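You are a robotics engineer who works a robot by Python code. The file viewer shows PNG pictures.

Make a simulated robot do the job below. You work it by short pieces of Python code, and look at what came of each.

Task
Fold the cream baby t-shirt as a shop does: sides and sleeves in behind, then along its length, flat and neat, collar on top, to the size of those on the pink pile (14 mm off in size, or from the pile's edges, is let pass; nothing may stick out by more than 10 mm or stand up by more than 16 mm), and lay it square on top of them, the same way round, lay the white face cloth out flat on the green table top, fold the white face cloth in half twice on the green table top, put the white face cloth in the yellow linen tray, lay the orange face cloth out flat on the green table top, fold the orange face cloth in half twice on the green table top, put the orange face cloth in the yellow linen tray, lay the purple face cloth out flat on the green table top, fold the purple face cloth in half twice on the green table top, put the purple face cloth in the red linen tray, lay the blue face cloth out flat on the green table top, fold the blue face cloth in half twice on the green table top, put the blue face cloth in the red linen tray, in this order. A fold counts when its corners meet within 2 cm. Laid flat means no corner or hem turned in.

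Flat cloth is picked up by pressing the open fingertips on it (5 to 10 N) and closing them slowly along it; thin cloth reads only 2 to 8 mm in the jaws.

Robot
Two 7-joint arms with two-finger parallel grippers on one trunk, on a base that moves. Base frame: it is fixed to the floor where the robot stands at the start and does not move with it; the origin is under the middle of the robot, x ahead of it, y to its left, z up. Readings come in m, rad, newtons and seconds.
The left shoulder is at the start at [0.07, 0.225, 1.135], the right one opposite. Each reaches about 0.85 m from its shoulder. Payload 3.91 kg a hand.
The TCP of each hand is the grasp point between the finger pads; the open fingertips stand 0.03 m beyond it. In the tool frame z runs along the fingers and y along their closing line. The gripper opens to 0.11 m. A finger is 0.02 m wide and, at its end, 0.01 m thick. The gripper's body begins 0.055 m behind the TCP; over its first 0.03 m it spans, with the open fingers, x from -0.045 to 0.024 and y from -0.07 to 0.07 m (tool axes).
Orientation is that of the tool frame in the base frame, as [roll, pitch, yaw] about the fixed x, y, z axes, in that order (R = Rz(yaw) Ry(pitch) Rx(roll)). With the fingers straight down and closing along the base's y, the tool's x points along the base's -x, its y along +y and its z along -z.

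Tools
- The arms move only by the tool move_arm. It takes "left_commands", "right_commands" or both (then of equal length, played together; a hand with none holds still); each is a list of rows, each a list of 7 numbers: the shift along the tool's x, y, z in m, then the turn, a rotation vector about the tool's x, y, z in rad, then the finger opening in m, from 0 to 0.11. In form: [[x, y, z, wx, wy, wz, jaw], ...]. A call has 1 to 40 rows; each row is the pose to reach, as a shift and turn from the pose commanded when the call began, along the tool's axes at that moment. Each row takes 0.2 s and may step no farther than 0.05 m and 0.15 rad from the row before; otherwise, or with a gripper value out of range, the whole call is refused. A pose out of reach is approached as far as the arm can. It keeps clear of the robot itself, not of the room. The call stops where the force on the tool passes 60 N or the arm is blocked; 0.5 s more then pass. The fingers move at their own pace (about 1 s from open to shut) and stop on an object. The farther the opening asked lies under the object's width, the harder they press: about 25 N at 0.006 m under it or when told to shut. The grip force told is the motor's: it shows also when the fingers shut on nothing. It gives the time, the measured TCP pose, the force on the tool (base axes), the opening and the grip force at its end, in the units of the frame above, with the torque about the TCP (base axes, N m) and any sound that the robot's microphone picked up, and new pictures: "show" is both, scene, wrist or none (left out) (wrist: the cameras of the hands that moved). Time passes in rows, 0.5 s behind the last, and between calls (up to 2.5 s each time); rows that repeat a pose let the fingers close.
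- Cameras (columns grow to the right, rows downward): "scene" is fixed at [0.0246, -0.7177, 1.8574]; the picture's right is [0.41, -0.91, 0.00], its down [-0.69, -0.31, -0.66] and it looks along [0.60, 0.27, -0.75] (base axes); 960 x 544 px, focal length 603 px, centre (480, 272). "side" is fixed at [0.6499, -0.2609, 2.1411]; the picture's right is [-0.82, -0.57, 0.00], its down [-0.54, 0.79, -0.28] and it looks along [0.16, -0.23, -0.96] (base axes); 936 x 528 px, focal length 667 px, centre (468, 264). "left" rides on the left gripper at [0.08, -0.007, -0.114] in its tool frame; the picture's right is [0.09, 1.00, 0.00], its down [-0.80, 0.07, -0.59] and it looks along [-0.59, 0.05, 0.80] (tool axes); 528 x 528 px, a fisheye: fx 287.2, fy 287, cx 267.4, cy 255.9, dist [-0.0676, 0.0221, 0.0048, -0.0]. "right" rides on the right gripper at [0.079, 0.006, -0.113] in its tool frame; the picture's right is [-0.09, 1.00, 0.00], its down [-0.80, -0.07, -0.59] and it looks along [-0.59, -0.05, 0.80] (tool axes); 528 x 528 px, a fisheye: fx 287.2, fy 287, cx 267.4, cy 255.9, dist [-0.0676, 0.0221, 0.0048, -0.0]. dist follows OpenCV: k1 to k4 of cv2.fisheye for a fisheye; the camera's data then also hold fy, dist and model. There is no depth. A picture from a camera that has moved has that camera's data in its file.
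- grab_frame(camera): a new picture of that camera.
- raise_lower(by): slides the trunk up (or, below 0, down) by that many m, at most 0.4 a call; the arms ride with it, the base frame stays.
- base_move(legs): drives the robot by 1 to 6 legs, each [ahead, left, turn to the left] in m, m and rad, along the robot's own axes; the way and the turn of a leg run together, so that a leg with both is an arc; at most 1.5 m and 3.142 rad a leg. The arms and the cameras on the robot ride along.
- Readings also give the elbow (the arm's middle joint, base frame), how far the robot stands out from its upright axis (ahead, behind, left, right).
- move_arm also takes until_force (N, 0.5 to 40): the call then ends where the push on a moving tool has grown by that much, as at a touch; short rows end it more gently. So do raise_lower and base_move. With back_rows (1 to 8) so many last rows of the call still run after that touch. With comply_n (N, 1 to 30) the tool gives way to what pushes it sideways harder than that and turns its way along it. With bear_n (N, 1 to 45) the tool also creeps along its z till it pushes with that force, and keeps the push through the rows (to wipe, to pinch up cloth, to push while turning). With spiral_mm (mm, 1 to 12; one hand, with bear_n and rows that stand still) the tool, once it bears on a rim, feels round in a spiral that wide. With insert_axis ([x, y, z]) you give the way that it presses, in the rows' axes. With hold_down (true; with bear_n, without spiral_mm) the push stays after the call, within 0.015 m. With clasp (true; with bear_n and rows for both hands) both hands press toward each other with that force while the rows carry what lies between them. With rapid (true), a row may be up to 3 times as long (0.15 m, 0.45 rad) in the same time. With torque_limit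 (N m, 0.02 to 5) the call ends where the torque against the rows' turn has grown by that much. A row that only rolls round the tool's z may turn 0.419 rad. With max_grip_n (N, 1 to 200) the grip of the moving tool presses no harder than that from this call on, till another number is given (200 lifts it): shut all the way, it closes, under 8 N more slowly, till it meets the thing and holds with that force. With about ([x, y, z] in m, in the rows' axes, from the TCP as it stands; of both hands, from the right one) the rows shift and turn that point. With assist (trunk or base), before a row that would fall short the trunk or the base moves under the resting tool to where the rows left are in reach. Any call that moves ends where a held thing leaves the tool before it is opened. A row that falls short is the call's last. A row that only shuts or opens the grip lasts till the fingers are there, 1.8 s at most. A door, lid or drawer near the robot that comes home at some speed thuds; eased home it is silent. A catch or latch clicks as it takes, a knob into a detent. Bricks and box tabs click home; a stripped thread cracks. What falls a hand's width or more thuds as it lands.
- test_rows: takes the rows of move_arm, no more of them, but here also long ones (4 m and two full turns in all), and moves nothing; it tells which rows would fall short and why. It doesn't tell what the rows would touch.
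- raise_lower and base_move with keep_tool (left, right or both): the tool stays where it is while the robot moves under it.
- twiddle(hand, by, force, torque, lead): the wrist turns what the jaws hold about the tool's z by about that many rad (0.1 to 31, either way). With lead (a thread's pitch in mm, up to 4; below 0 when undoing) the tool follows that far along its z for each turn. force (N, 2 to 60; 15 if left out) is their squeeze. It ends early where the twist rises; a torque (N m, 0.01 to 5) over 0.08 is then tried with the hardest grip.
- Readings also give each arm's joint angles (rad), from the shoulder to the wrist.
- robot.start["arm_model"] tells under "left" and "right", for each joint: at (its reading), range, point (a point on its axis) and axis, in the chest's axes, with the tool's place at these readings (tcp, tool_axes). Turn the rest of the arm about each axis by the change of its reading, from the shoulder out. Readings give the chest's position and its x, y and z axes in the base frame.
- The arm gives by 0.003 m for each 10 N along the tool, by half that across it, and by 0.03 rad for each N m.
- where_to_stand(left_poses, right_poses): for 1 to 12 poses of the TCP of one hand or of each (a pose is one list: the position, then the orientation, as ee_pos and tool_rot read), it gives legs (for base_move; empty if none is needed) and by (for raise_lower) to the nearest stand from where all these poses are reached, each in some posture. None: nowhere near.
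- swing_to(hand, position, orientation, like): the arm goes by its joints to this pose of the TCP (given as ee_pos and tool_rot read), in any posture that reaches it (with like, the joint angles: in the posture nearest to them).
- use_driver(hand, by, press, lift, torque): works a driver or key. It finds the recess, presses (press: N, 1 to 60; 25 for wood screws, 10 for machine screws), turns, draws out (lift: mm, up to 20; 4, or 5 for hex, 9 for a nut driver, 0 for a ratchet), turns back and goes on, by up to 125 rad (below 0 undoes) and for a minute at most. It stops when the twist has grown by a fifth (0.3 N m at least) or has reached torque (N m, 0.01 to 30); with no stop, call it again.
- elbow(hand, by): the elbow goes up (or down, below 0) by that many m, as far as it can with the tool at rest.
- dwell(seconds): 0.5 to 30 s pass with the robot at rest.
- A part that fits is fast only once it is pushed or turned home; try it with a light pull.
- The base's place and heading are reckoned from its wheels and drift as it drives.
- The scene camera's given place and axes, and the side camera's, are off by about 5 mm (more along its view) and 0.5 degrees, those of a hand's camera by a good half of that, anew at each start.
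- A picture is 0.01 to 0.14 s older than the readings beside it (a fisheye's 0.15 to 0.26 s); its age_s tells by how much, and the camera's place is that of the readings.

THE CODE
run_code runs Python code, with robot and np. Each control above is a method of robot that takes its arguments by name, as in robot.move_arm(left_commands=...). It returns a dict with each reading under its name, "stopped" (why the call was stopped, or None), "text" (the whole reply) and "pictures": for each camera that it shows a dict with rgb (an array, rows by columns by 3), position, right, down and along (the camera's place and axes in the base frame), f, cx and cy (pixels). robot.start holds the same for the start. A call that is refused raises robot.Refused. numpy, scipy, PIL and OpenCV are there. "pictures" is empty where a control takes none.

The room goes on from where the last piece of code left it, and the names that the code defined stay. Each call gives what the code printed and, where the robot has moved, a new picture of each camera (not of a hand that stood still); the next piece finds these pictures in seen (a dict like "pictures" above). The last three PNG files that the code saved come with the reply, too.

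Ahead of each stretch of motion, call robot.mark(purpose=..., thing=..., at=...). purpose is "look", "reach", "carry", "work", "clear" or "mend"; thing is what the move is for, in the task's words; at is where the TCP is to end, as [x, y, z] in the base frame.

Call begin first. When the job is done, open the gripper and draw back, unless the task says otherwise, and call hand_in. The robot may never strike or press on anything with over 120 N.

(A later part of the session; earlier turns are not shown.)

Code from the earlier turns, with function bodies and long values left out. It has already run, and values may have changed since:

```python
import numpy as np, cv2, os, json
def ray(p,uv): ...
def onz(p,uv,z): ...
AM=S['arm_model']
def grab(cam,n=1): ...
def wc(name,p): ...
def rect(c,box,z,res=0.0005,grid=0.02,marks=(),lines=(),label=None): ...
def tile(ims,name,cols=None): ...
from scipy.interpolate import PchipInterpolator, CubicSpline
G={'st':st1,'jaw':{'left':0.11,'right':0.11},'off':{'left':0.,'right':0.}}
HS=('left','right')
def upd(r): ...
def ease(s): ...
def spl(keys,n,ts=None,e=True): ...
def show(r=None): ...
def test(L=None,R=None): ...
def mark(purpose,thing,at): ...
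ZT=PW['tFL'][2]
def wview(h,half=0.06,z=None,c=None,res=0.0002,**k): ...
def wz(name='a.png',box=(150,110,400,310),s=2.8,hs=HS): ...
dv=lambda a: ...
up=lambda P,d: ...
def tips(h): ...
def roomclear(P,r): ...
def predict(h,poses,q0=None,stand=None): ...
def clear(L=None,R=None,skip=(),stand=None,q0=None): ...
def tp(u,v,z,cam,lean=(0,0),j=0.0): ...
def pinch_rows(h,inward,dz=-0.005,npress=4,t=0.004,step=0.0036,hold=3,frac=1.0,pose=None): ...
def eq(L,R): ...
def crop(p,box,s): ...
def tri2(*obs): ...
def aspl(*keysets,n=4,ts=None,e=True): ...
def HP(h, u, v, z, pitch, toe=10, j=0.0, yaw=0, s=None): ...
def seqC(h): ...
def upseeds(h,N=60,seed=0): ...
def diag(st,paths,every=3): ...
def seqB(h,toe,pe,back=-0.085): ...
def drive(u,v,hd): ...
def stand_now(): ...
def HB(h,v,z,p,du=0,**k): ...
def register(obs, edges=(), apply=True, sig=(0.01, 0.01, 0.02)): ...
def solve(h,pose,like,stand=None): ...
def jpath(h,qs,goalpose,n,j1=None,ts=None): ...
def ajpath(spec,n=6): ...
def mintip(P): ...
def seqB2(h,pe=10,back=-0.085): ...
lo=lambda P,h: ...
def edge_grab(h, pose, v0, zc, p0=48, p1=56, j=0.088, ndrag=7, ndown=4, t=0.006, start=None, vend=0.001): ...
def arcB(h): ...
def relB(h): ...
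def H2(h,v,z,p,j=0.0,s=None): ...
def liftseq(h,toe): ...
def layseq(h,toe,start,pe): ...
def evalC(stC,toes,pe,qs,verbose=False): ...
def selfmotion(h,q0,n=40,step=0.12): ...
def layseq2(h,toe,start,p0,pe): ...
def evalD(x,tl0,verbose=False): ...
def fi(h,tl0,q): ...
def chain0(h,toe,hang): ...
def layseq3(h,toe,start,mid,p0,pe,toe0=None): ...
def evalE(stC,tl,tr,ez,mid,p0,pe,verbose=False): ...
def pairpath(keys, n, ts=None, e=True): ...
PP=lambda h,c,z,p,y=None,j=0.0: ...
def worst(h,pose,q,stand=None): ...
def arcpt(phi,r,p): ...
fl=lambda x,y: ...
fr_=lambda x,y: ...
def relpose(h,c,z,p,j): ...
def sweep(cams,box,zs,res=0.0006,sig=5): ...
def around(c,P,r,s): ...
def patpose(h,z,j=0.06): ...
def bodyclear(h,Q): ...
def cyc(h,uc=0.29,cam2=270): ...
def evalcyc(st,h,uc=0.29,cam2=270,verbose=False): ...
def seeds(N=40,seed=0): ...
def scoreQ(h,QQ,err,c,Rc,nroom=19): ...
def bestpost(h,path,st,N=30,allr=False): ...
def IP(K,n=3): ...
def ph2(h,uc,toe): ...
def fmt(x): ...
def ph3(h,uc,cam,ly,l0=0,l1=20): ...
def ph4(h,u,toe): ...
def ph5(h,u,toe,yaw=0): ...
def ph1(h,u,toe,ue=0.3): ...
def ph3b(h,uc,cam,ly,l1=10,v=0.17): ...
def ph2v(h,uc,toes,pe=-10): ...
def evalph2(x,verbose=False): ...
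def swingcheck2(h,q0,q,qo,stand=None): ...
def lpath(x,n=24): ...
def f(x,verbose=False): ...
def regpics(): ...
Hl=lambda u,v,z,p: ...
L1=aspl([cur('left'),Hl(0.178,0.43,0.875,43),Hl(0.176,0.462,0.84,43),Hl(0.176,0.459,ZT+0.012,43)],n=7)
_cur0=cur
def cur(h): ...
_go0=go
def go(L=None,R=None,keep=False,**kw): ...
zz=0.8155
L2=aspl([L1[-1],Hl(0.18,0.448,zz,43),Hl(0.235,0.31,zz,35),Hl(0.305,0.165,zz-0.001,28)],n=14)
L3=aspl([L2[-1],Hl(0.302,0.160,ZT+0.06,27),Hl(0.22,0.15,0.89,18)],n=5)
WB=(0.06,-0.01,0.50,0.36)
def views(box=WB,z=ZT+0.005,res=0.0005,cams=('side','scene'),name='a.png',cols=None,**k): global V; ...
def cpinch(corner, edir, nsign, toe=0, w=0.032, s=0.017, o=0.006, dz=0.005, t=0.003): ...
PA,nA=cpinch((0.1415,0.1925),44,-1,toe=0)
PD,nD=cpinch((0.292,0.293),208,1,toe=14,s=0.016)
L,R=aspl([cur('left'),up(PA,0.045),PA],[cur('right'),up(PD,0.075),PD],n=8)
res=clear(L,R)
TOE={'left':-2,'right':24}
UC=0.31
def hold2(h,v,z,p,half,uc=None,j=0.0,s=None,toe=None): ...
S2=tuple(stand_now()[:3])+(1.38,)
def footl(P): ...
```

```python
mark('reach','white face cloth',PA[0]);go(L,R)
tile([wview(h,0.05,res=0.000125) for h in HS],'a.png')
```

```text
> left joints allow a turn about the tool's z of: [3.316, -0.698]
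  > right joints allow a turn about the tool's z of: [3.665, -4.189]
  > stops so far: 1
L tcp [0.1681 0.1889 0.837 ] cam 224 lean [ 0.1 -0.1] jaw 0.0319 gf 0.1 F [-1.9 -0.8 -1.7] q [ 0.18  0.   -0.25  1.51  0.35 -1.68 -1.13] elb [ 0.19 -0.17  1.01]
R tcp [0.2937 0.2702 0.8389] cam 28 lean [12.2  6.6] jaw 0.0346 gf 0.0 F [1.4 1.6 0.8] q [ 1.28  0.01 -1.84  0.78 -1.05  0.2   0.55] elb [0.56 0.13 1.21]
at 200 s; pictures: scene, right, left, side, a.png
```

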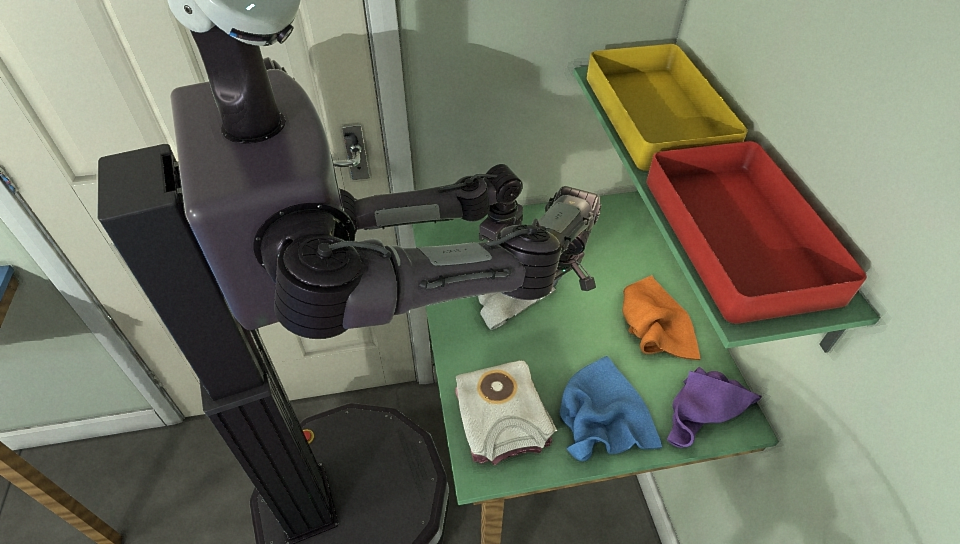

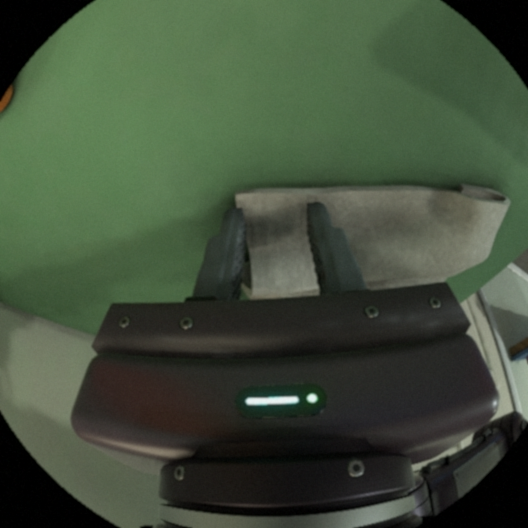

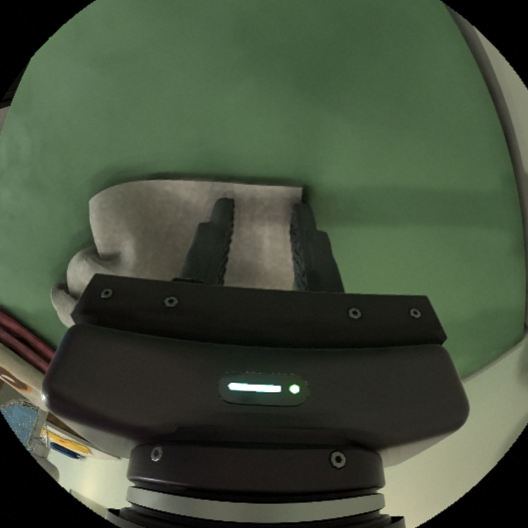

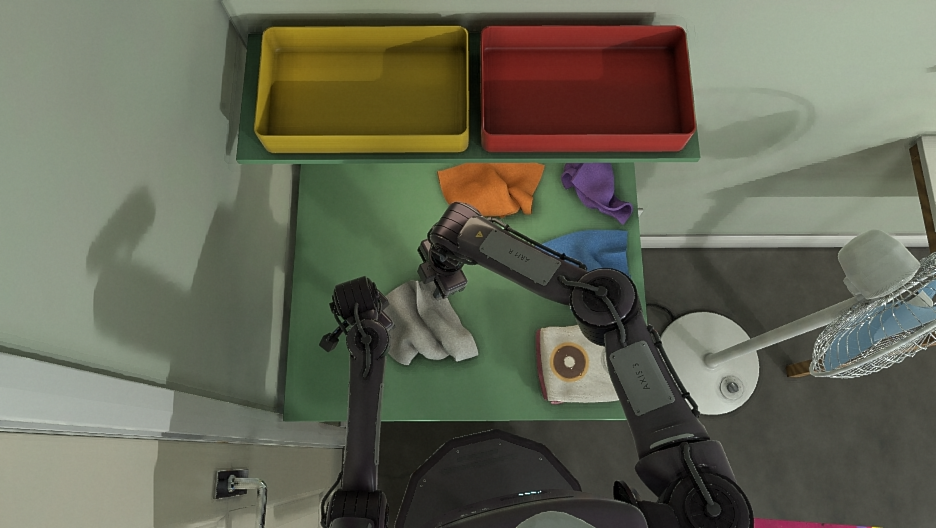

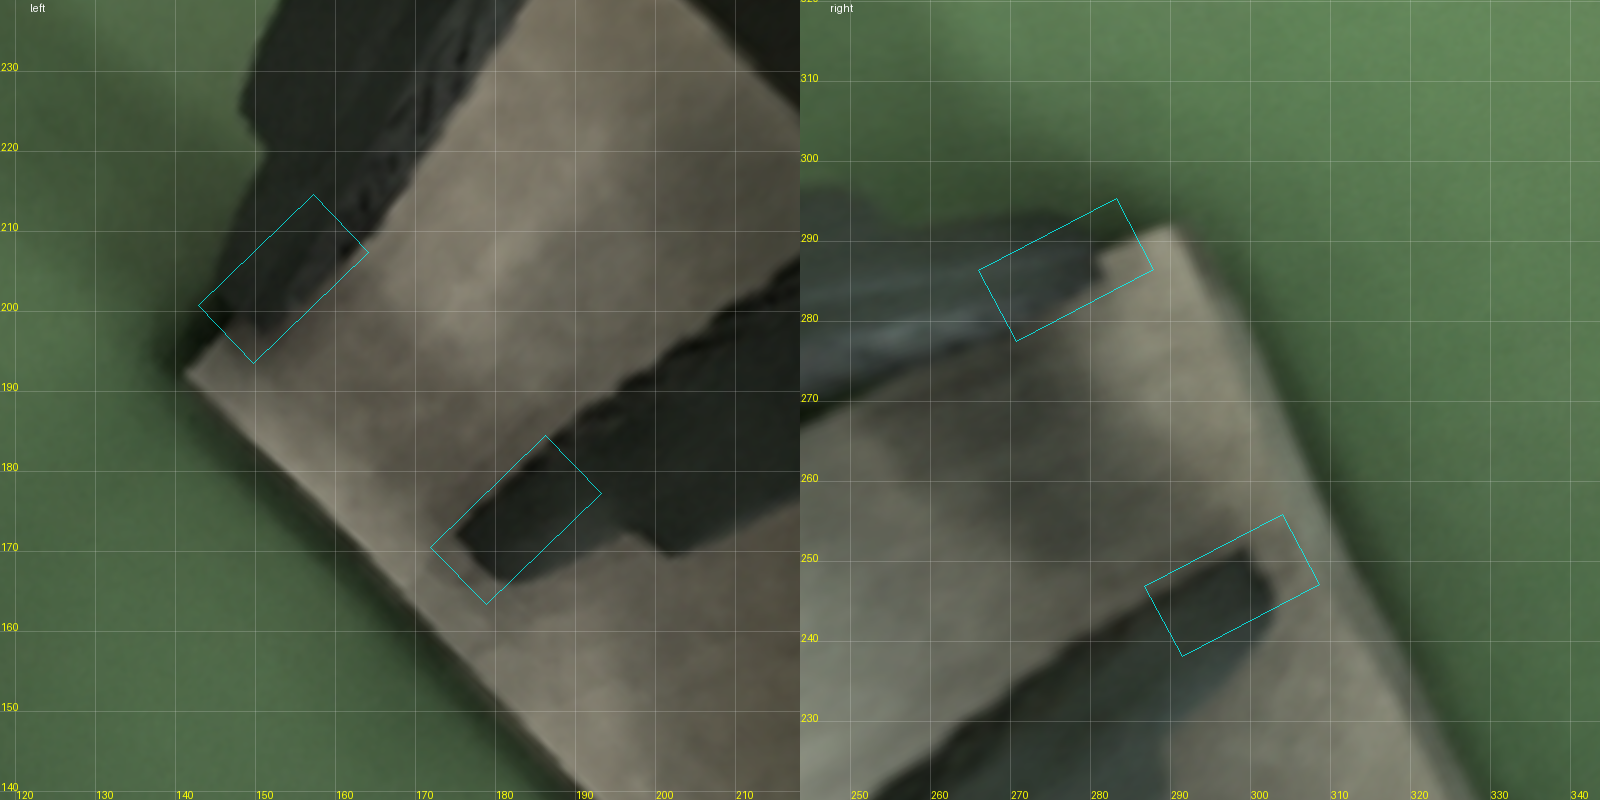

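```python
pD=cur('right');pD=(pD[0]+np.r_[nD*0.0025,0],pD[1],pD[2])
L,R=eq(pinch_rows('left',nA,t=0.005,npress=3),pinch_rows('right',nD,t=0.005,npress=3,pose=pD))
mark('reach','white face cloth',L[-1][0]);go(L,R,bear_n=7)
wz()
```

```text
> left joints allow a turn about the tool's z of: [3.316, -0.698]
  > right joints allow a turn about the tool's z of: [3.491, -4.189]
  > stops so far: 1
L tcp [0.1779 0.181  0.8336] cam 224 lean [ 0.3 -0.5] jaw 0.0063 gf 4.3 F [-3.7  2.8  7.3] q [ 0.15  0.   -0.27  1.54  0.36 -1.67 -1.11] elb [ 0.19 -0.18  1.01]
R tcp [0.3004 0.254  0.835 ] cam 28 lean [12.7  6.3] jaw 0.0078 gf 15.8 F [0.4 3.2 5. ] q [ 1.27  0.08 -1.82  0.91 -1.03  0.13  0.58] elb [0.58 0.13 1.21]
at 203 s; pictures: scene, right, left, side, a.png
```

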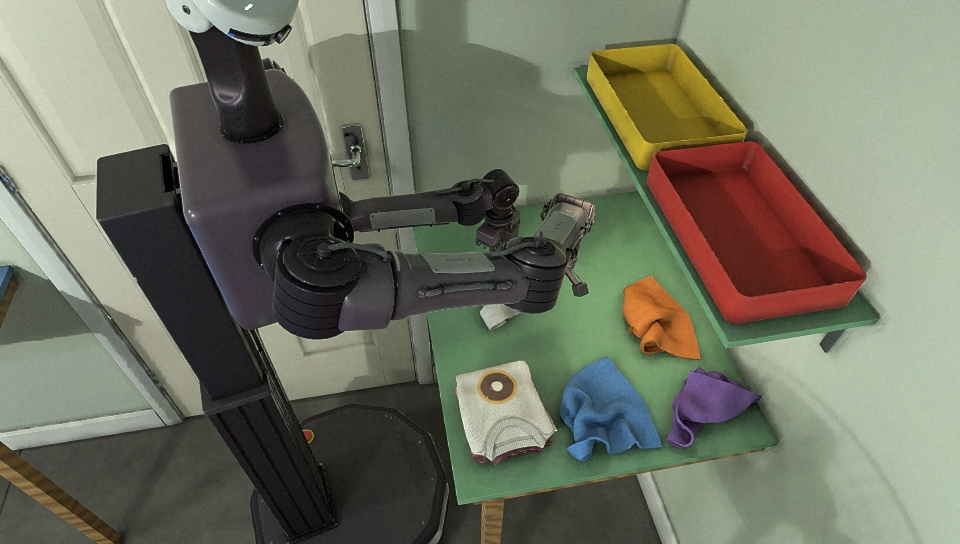

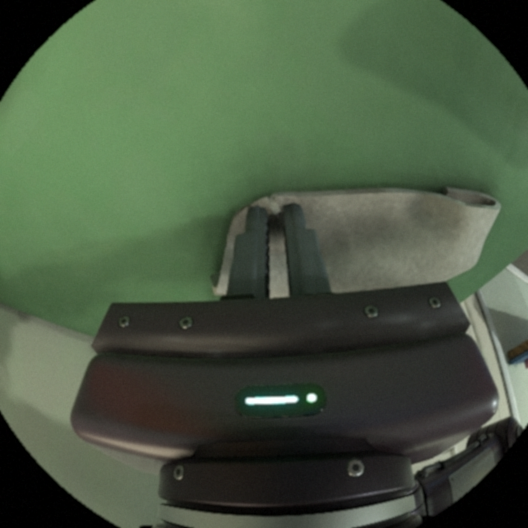

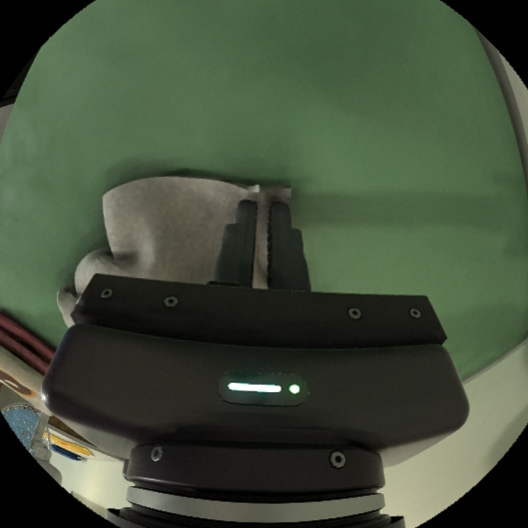

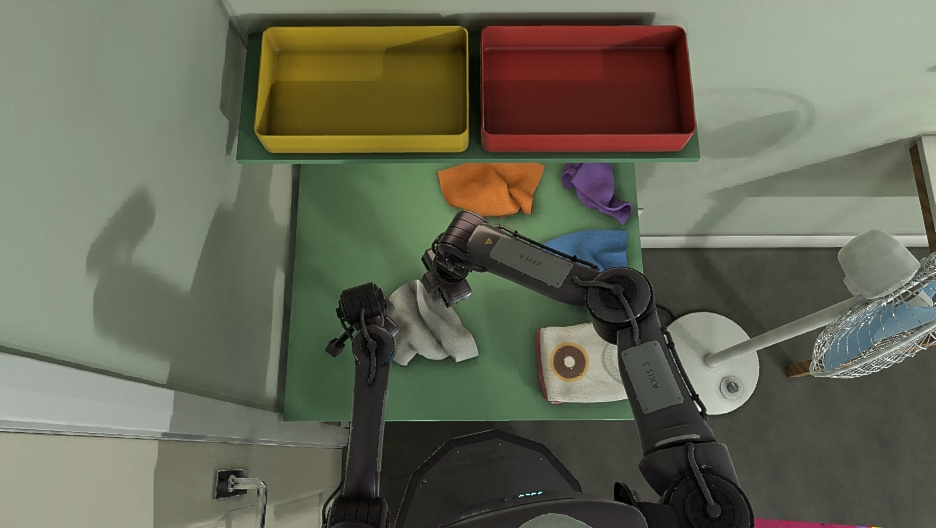

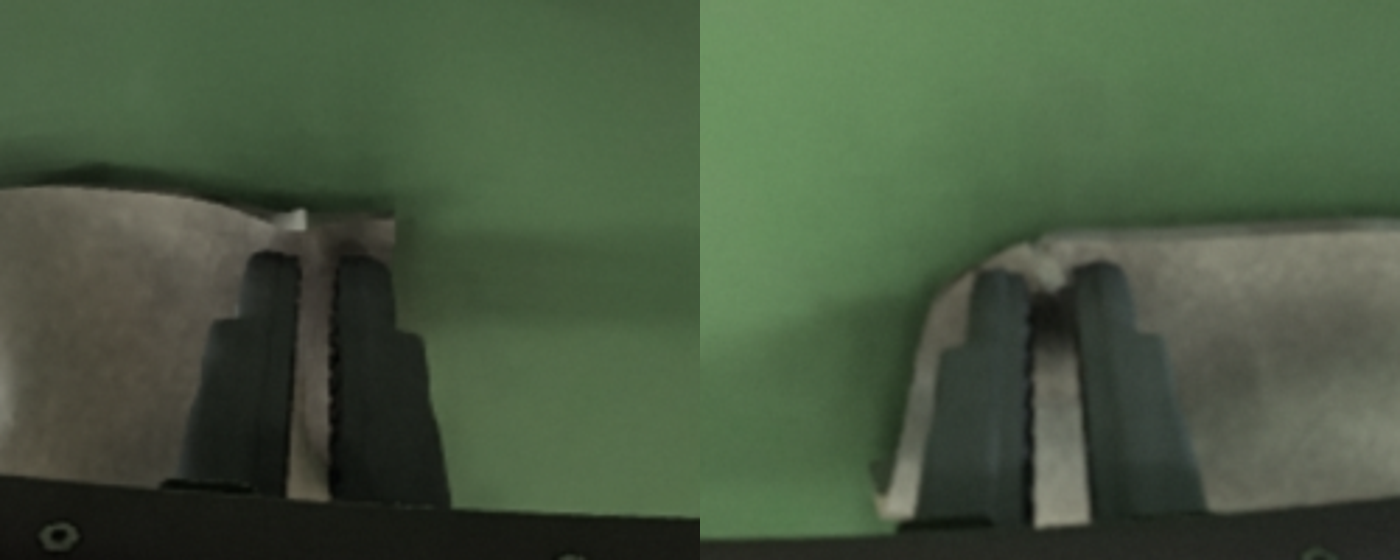

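```python
print(G['jaw'],[round(x[2],4) for x in L])
wz(box=(200,160,340,260),s=6.5)
print(robot.grab_frame(camera='left').keys())
```

```text
{'left': 0.0, 'right': 0.0} [0.032, 0.032, 0.032, 0.0284, 0.0248, 0.0212, 0.0176, 0.014, 0.0104, 0.0068, 0, 0, 0, 0]
dict_keys(['stopped', 'text', 'taken', 'pictures'])
at 203 s; pictures: a.png
```

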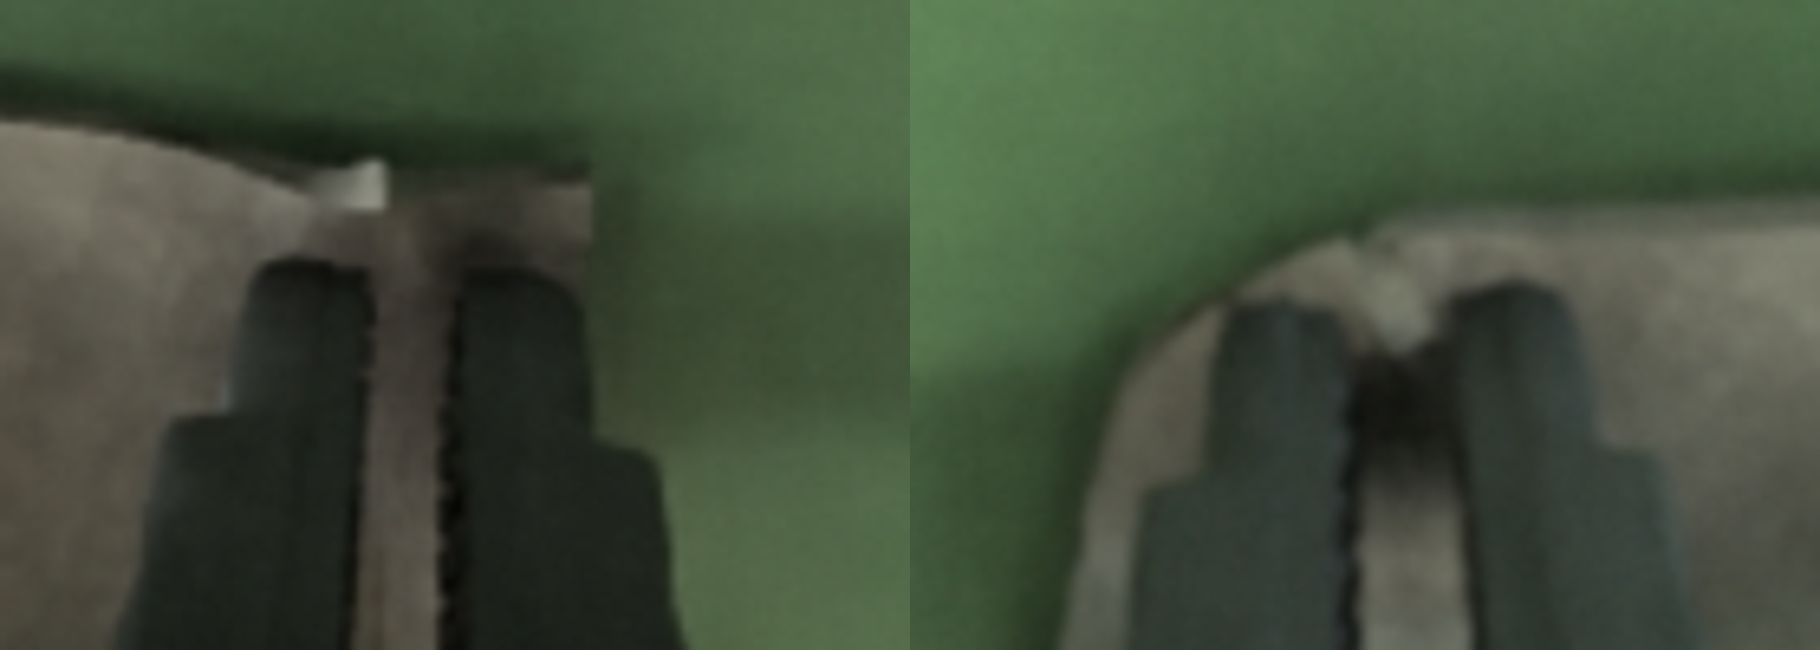

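```python
mark('work','white face cloth',up(cur('left'),0.08)[0])
r=robot.raise_lower(by=0.08);upd(r);show(r);print(stand_now())
wz(box=(120,120,420,320),s=3)
```

```text
> stops so far: 1
L tcp [0.1786 0.1791 0.9086] cam 224 lean [0.3 0.3] jaw 0.0023 gf 24.9 F [-2.5 -0.2 -3.3] q [ 0.14  0.   -0.27  1.53  0.33 -1.67 -1.08] elb [ 0.19 -0.18  1.09]
R tcp [0.3014 0.2526 0.911 ] cam 28 lean [12.5  6.5] jaw 0.0044 gf 7.6 F [ 1.7  3.5 -0.1] q [ 1.26  0.08 -1.82  0.91 -1.03  0.12  0.58] elb [0.58 0.13 1.28]
[ 0.4288 -0.261  12.1703  1.3799]
at 204 s; pictures: scene, right, left, side, a.png
```

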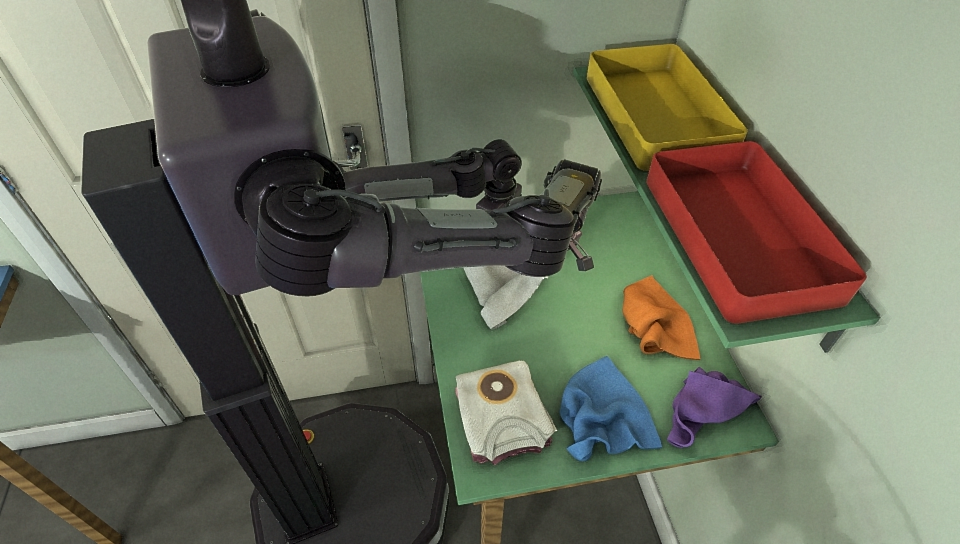

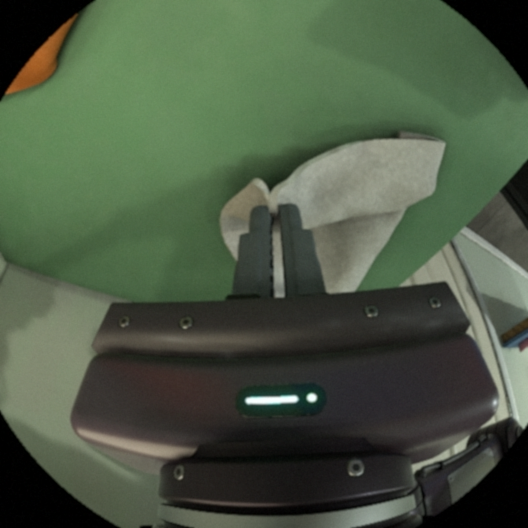

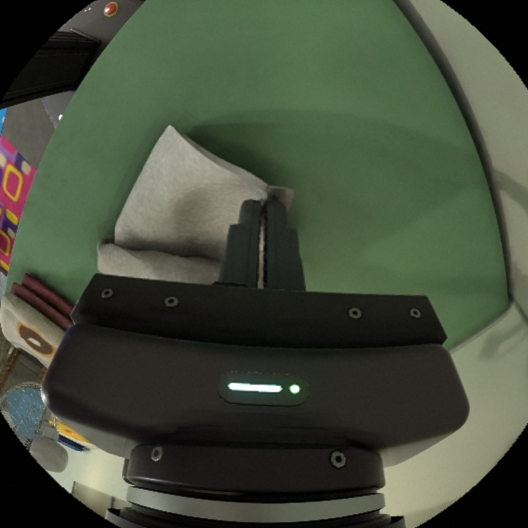

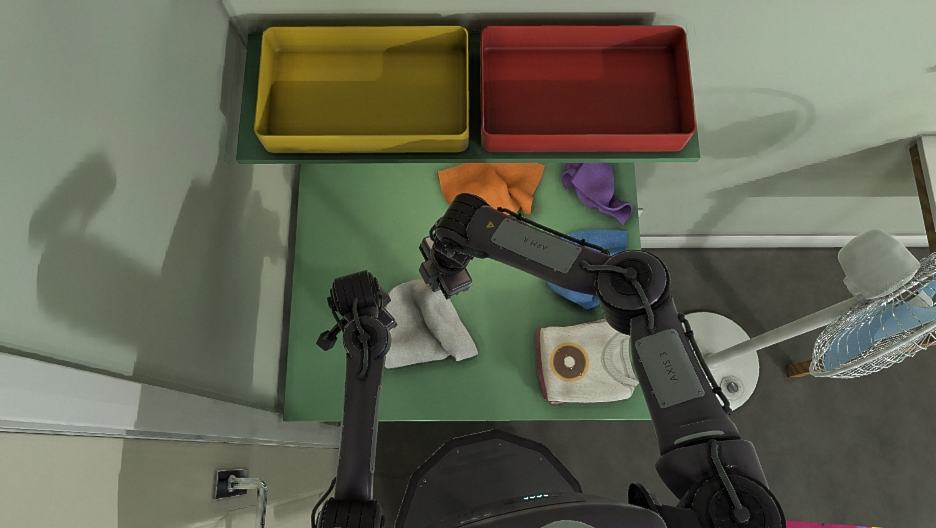

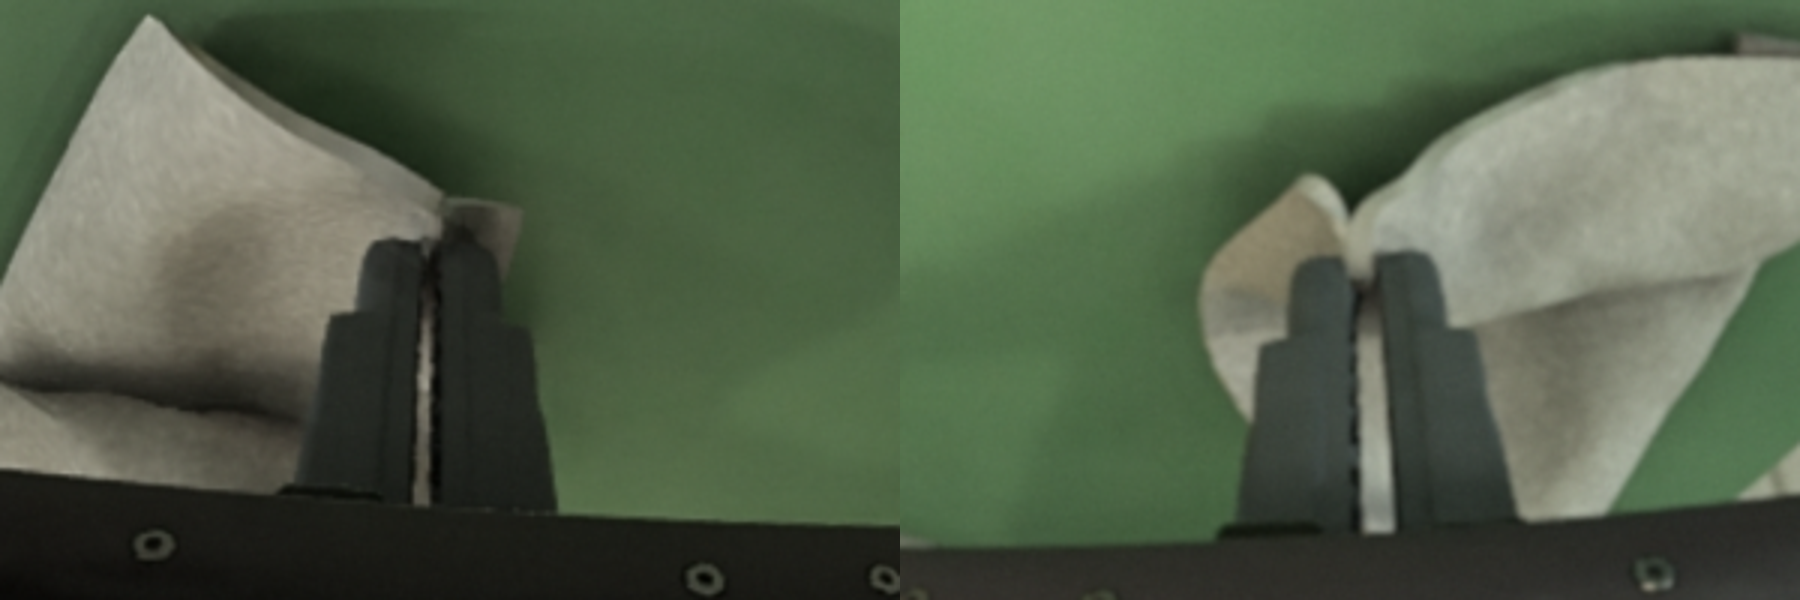

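```python
G['off']={'left':0.,'right':0.}
ks={h:[cur(h),hold2(h,0.25,1.055,22,0.088,uc=0.30)] for h in HS}
ks['left'].insert(1,tp(0.188,0.205,0.975,205,(4,-8)));ks['right'].insert(1,tp(0.335,0.252,0.975,14,(20,-5)))
L,R=aspl(ks['left'],ks['right'],n=14);res=clear(L,R);print([np.round(bodyclear(h,res[h][0]).min(),3) for h in HS])
print([round(float(np.linalg.norm((a[0]+a[1][:,2]*.03)-(b[0]+b[1][:,2]*.03))),3) for a,b in zip(L,R)])
mark('work','white face cloth',L[-1][0]);go(L,R)
wz(box=(60,20,470,330),s=2.2)
```

```text
left {} err 0.000 end q [ 0.25  0.01 -0.33  1.87  0.05 -1.73 -1.49] elb [ 0.18 -0.15  1.09]
  right {'shelf': '0.056@0/13'} err 0.000 end q [ 1.36  0.84 -1.59  1.99 -0.93 -0.42  1.11] elb [0.79 0.1  1.34]
  arms 0.062
[np.float64(0.034), np.float64(0.035)]
[0.137, 0.138, 0.139, 0.141, 0.144, 0.147, 0.15, 0.154, 0.158, 0.162, 0.167, 0.171, 0.174, 0.176]
  > left joints allow a turn about the tool's z of: [1.745, -1.047]
  > right joints allow a turn about the tool's z of: [2.094, -4.538]
  > stops so far: 1
L tcp [0.2123 0.2377 1.0825] cam 181 lean [  2.  -22.3] jaw 0.0023 gf 24.7 F [-3.4 -0.8 -3.7] q [ 0.23  0.01 -0.31  1.89  0.02 -1.72 -1.48] elb [ 0.18 -0.16  1.09]
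R tcp [0.3999 0.2395 1.0804] cam 9 lean [ 24.  -19.9] jaw 0.0042 gf 6.0 F [-0.1  2.4 -2.6] q [ 1.36  0.83 -1.57  2.   -0.95 -0.43  1.13] elb [0.79 0.11 1.33]
at 209 s; pictures: scene, right, left, side, a.png
```

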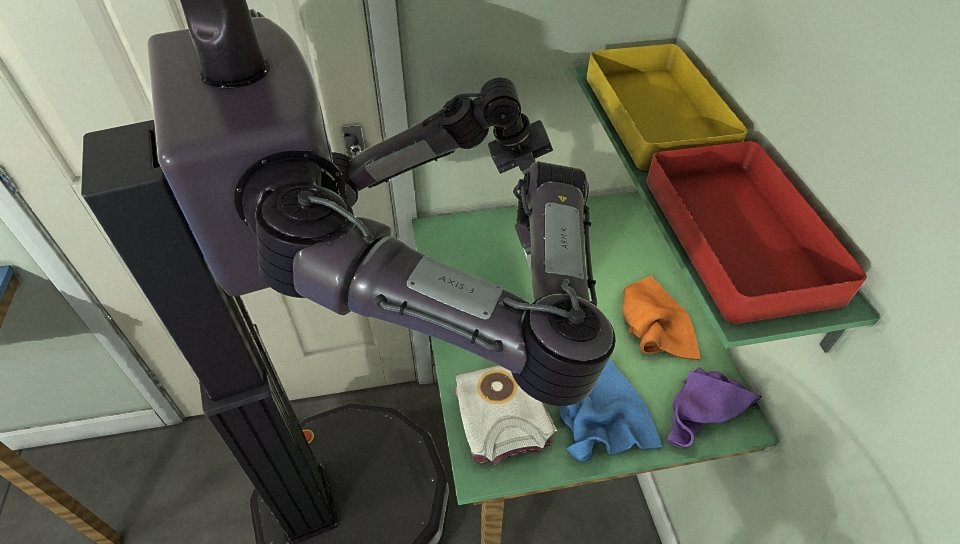

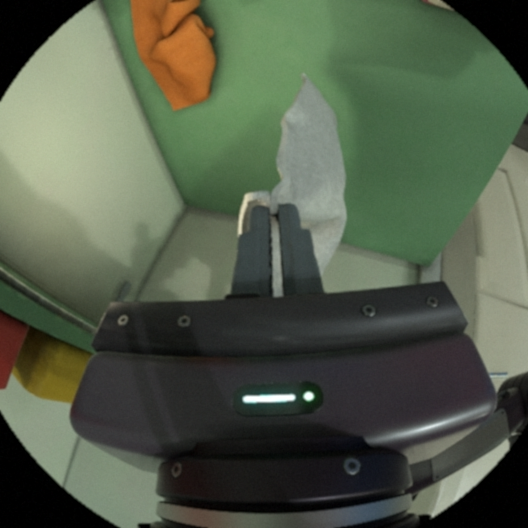

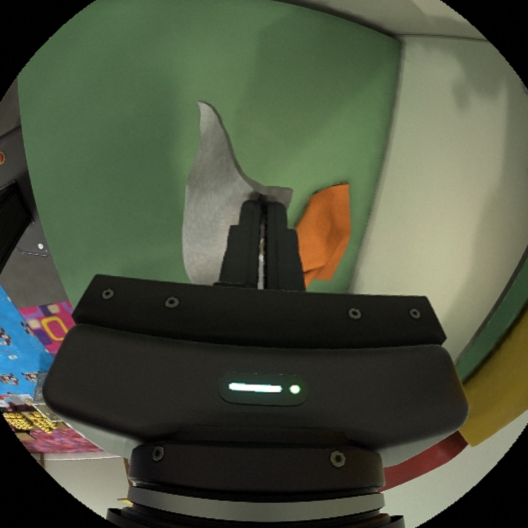

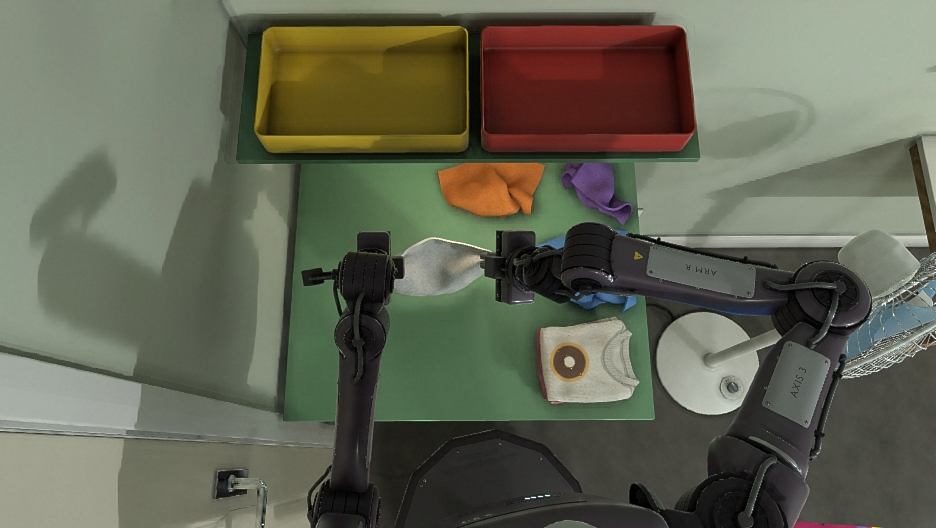

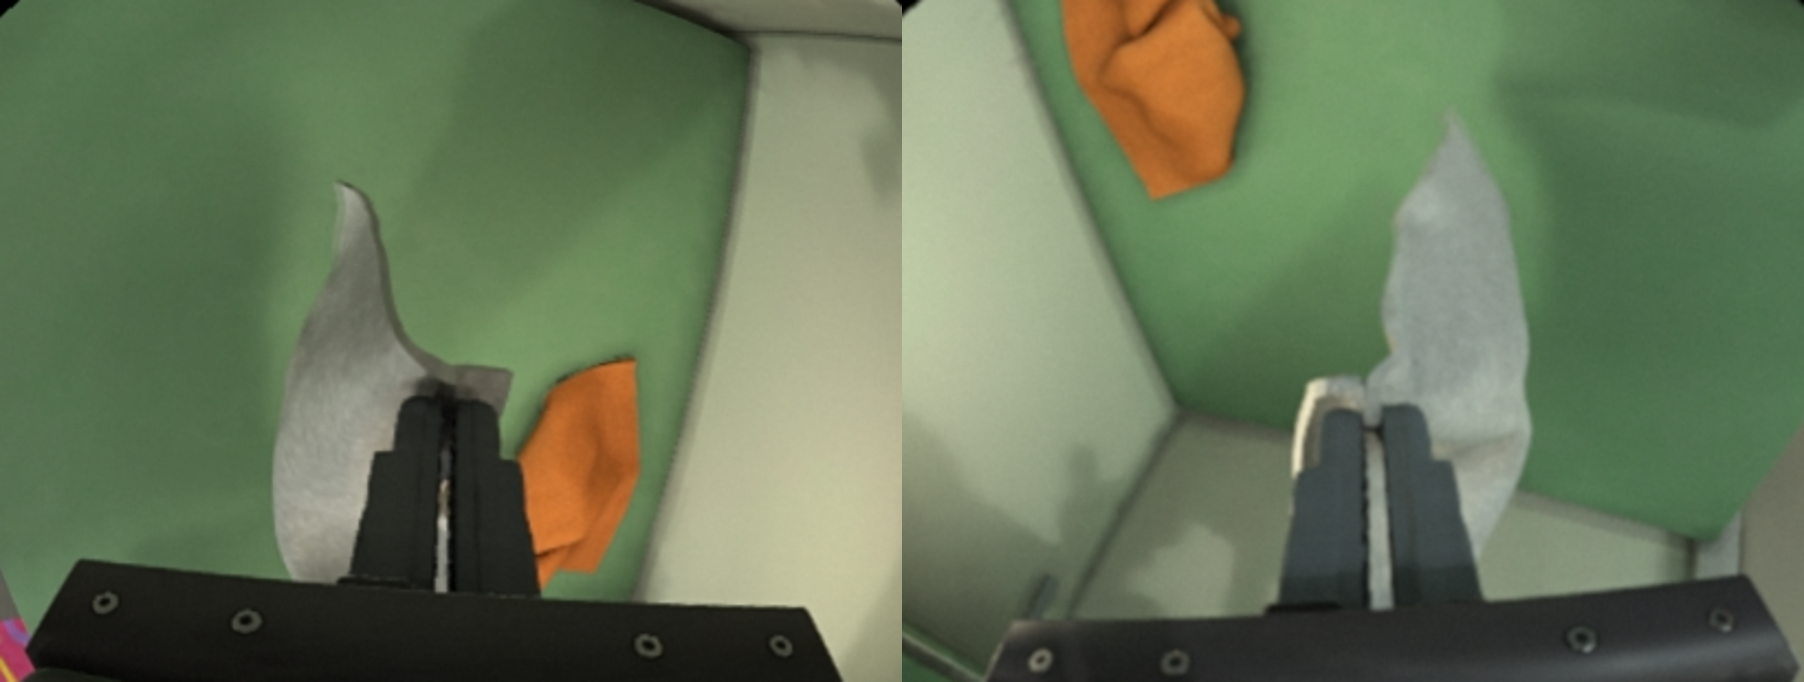

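```python
V={c:wc(c,grab(c,2)) for c in('side','scene','left','right')}
def onu(c,px,u):o,d=ray(c,px);return o+d*(u-o[0])/d[0]
print([np.round(onu(V['left'],(60+340/2.2,20+183/2.2),u),3) for u in(0.19,0.20,0.21)])
print([np.round(onz(V['left'],(60+340/2.2,20+183/2.2),z),3) for z in(0.84,0.85,0.86)])
print([np.round(onz(V['right'],(60+(1452-902)/2.2,20+112/2.2),z),3) for z in(0.84,0.85,0.86)])
print([np.round(tips(h)[1:3].mean(0),3) for h in HS])
tile([rect(V['side'],(0.18,0.17,0.42,0.33),1.045,0.0003),crop(V['scene'],(470,140,600,300),4)],'a.png')
```

```text
[array([0.19 , 0.366, 0.388]), array([0.2  , 0.401, 0.227]), array([0.21 , 0.436, 0.066])]
[array([0.162, 0.267, 0.84 ]), array([0.161, 0.265, 0.85 ]), array([0.161, 0.263, 0.86 ])]
[array([0.387, 0.281, 0.84 ]), array([0.392, 0.279, 0.85 ]), array([0.396, 0.276, 0.86 ])]
[array([0.211, 0.249, 1.055]), array([0.388, 0.25 , 1.055])]
at 210 s; pictures: a.png
```

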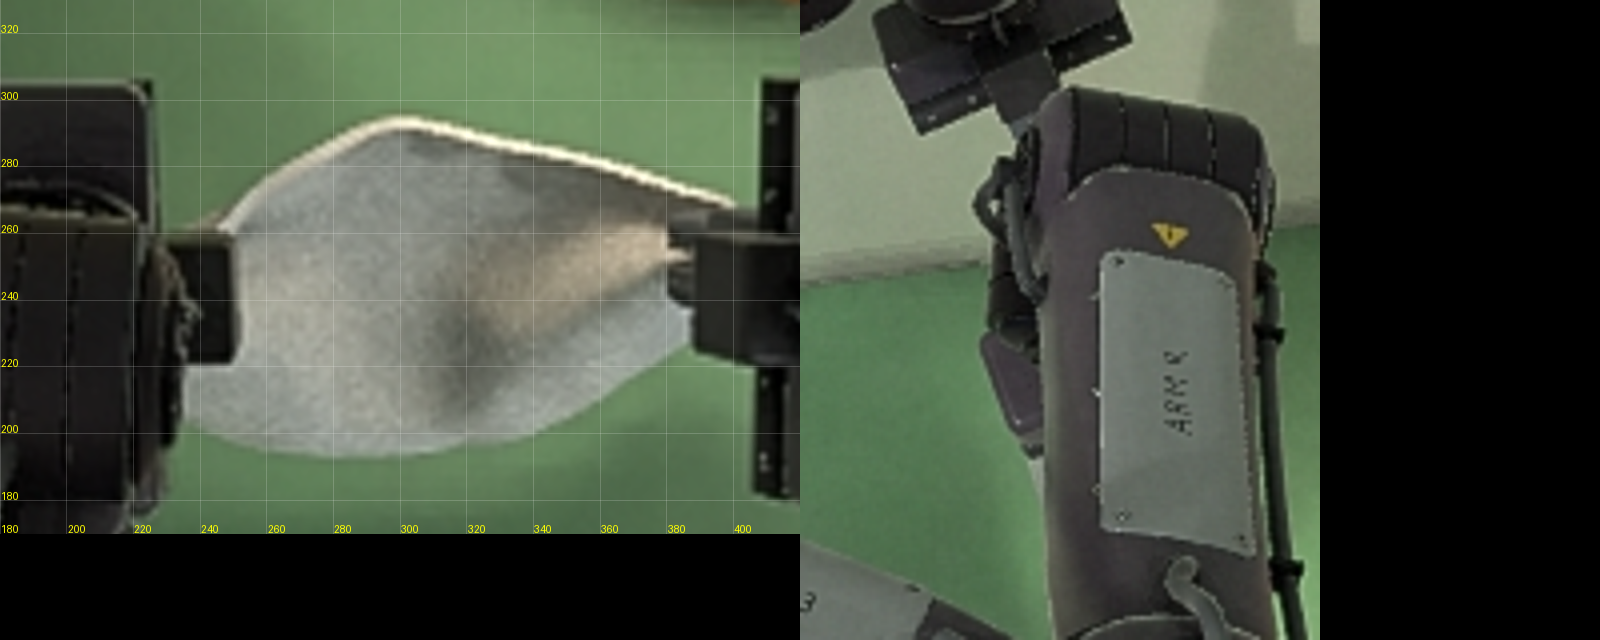

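```python
def path2(keys,n,uc,ts=None,e=True,s=None):
    # keys: (v,z,pitch,half,jaw)
    K=np.array(keys,float)
    if ts is None:d=np.maximum(np.linalg.norm(np.diff(K[:,:2],axis=0),axis=1),0.3*np.radians(np.abs(np.diff(K[:,2]))))+1e-4;ts=np.r_[0,np.cumsum(d)]/d.sum()
    t=np.arange(1,n+1)/n
    if e:t=0.6*ease(t)+0.4*t
    f=PchipInterpolator(ts,K)(t);ucs=np.interp(t,[0,0.5,1],[uc[0],uc[1],uc[1]]) if np.ndim(uc) else [uc]*n
    return [[hold2(h,x[0],x[1],x[2],x[3],u,x[4],s) for x,u in zip(f,ucs)] for h in HS]
La,Ra=path2([(0.25,1.055,22,0.088,0),(0.28,1.045,28,0.094,0),(0.298,1.026,32,0.096,0)],5,(0.30,0.31))
Lb,Rb=path2([(0.298,1.026,32,0.096,0),(0.245,1.002,32,0.096,0),(0.19,0.955,32,0.097,0),(0.115,0.884,33,0.097,0),(0.07,0.838,34,0.097,0),(0.042,0.814,35,0.097,0)],19,0.31)
L,R=La+Lb,Ra+Rb;res=clear(L,R);print([np.round(bodyclear(h,res[h][0]).min(),3) for h in HS],[np.round(np.minimum(res[h][0]-AM[h]['lo'],AM[h]['hi']-res[h][0]).min(),2) for h in HS],test(L,R))
mark('work','white face cloth',L[-1][0]);go(L,R)
views(cams=('side','scene'));wz('b.png',box=(100,60,430,310),s=2.7)
```

```text
left {'handle': '0.059@11/5'} err 0.000 end q [-0.55  0.44 -0.52  1.9   0.3  -0.65 -1.35] elb [ 0.1  -0.39  1.13]
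  right {} err 0.000 end q [ 0.75  0.56 -2.33  1.8   0.82 -0.88  0.04] elb [0.74 0.05 1.18]
  arms 0.132
[np.float64(0.034), np.float64(0.062)] [np.float64(0.32), np.float64(0.24)] every row is in reach
  > left joints allow a turn about the tool's z of: [3.142, -1.396]
  > right joints allow a turn about the tool's z of: [4.363, -3.316]
  > stops so far: 1
L tcp [0.2139 0.0239 0.84  ] cam 181 lean [  1.8 -34.6] jaw 0.0023 gf 24.3 F [-1.6 -0.1 -2.9] q [-0.59  0.36 -0.44  1.91  0.26 -0.65 -1.42] elb [ 0.13 -0.4   1.14]
R tcp [0.4199 0.0272 0.836 ] cam 15 lean [ 24.1 -31.6] jaw 0.0042 gf 7.5 F [-1.   2.5 -0.4] q [ 0.63  0.62 -2.18  1.8   0.8  -0.83 -0.08] elb [0.76 0.02 1.17]
at 216 s; pictures: scene, right, left, side, a.png, b.png
```

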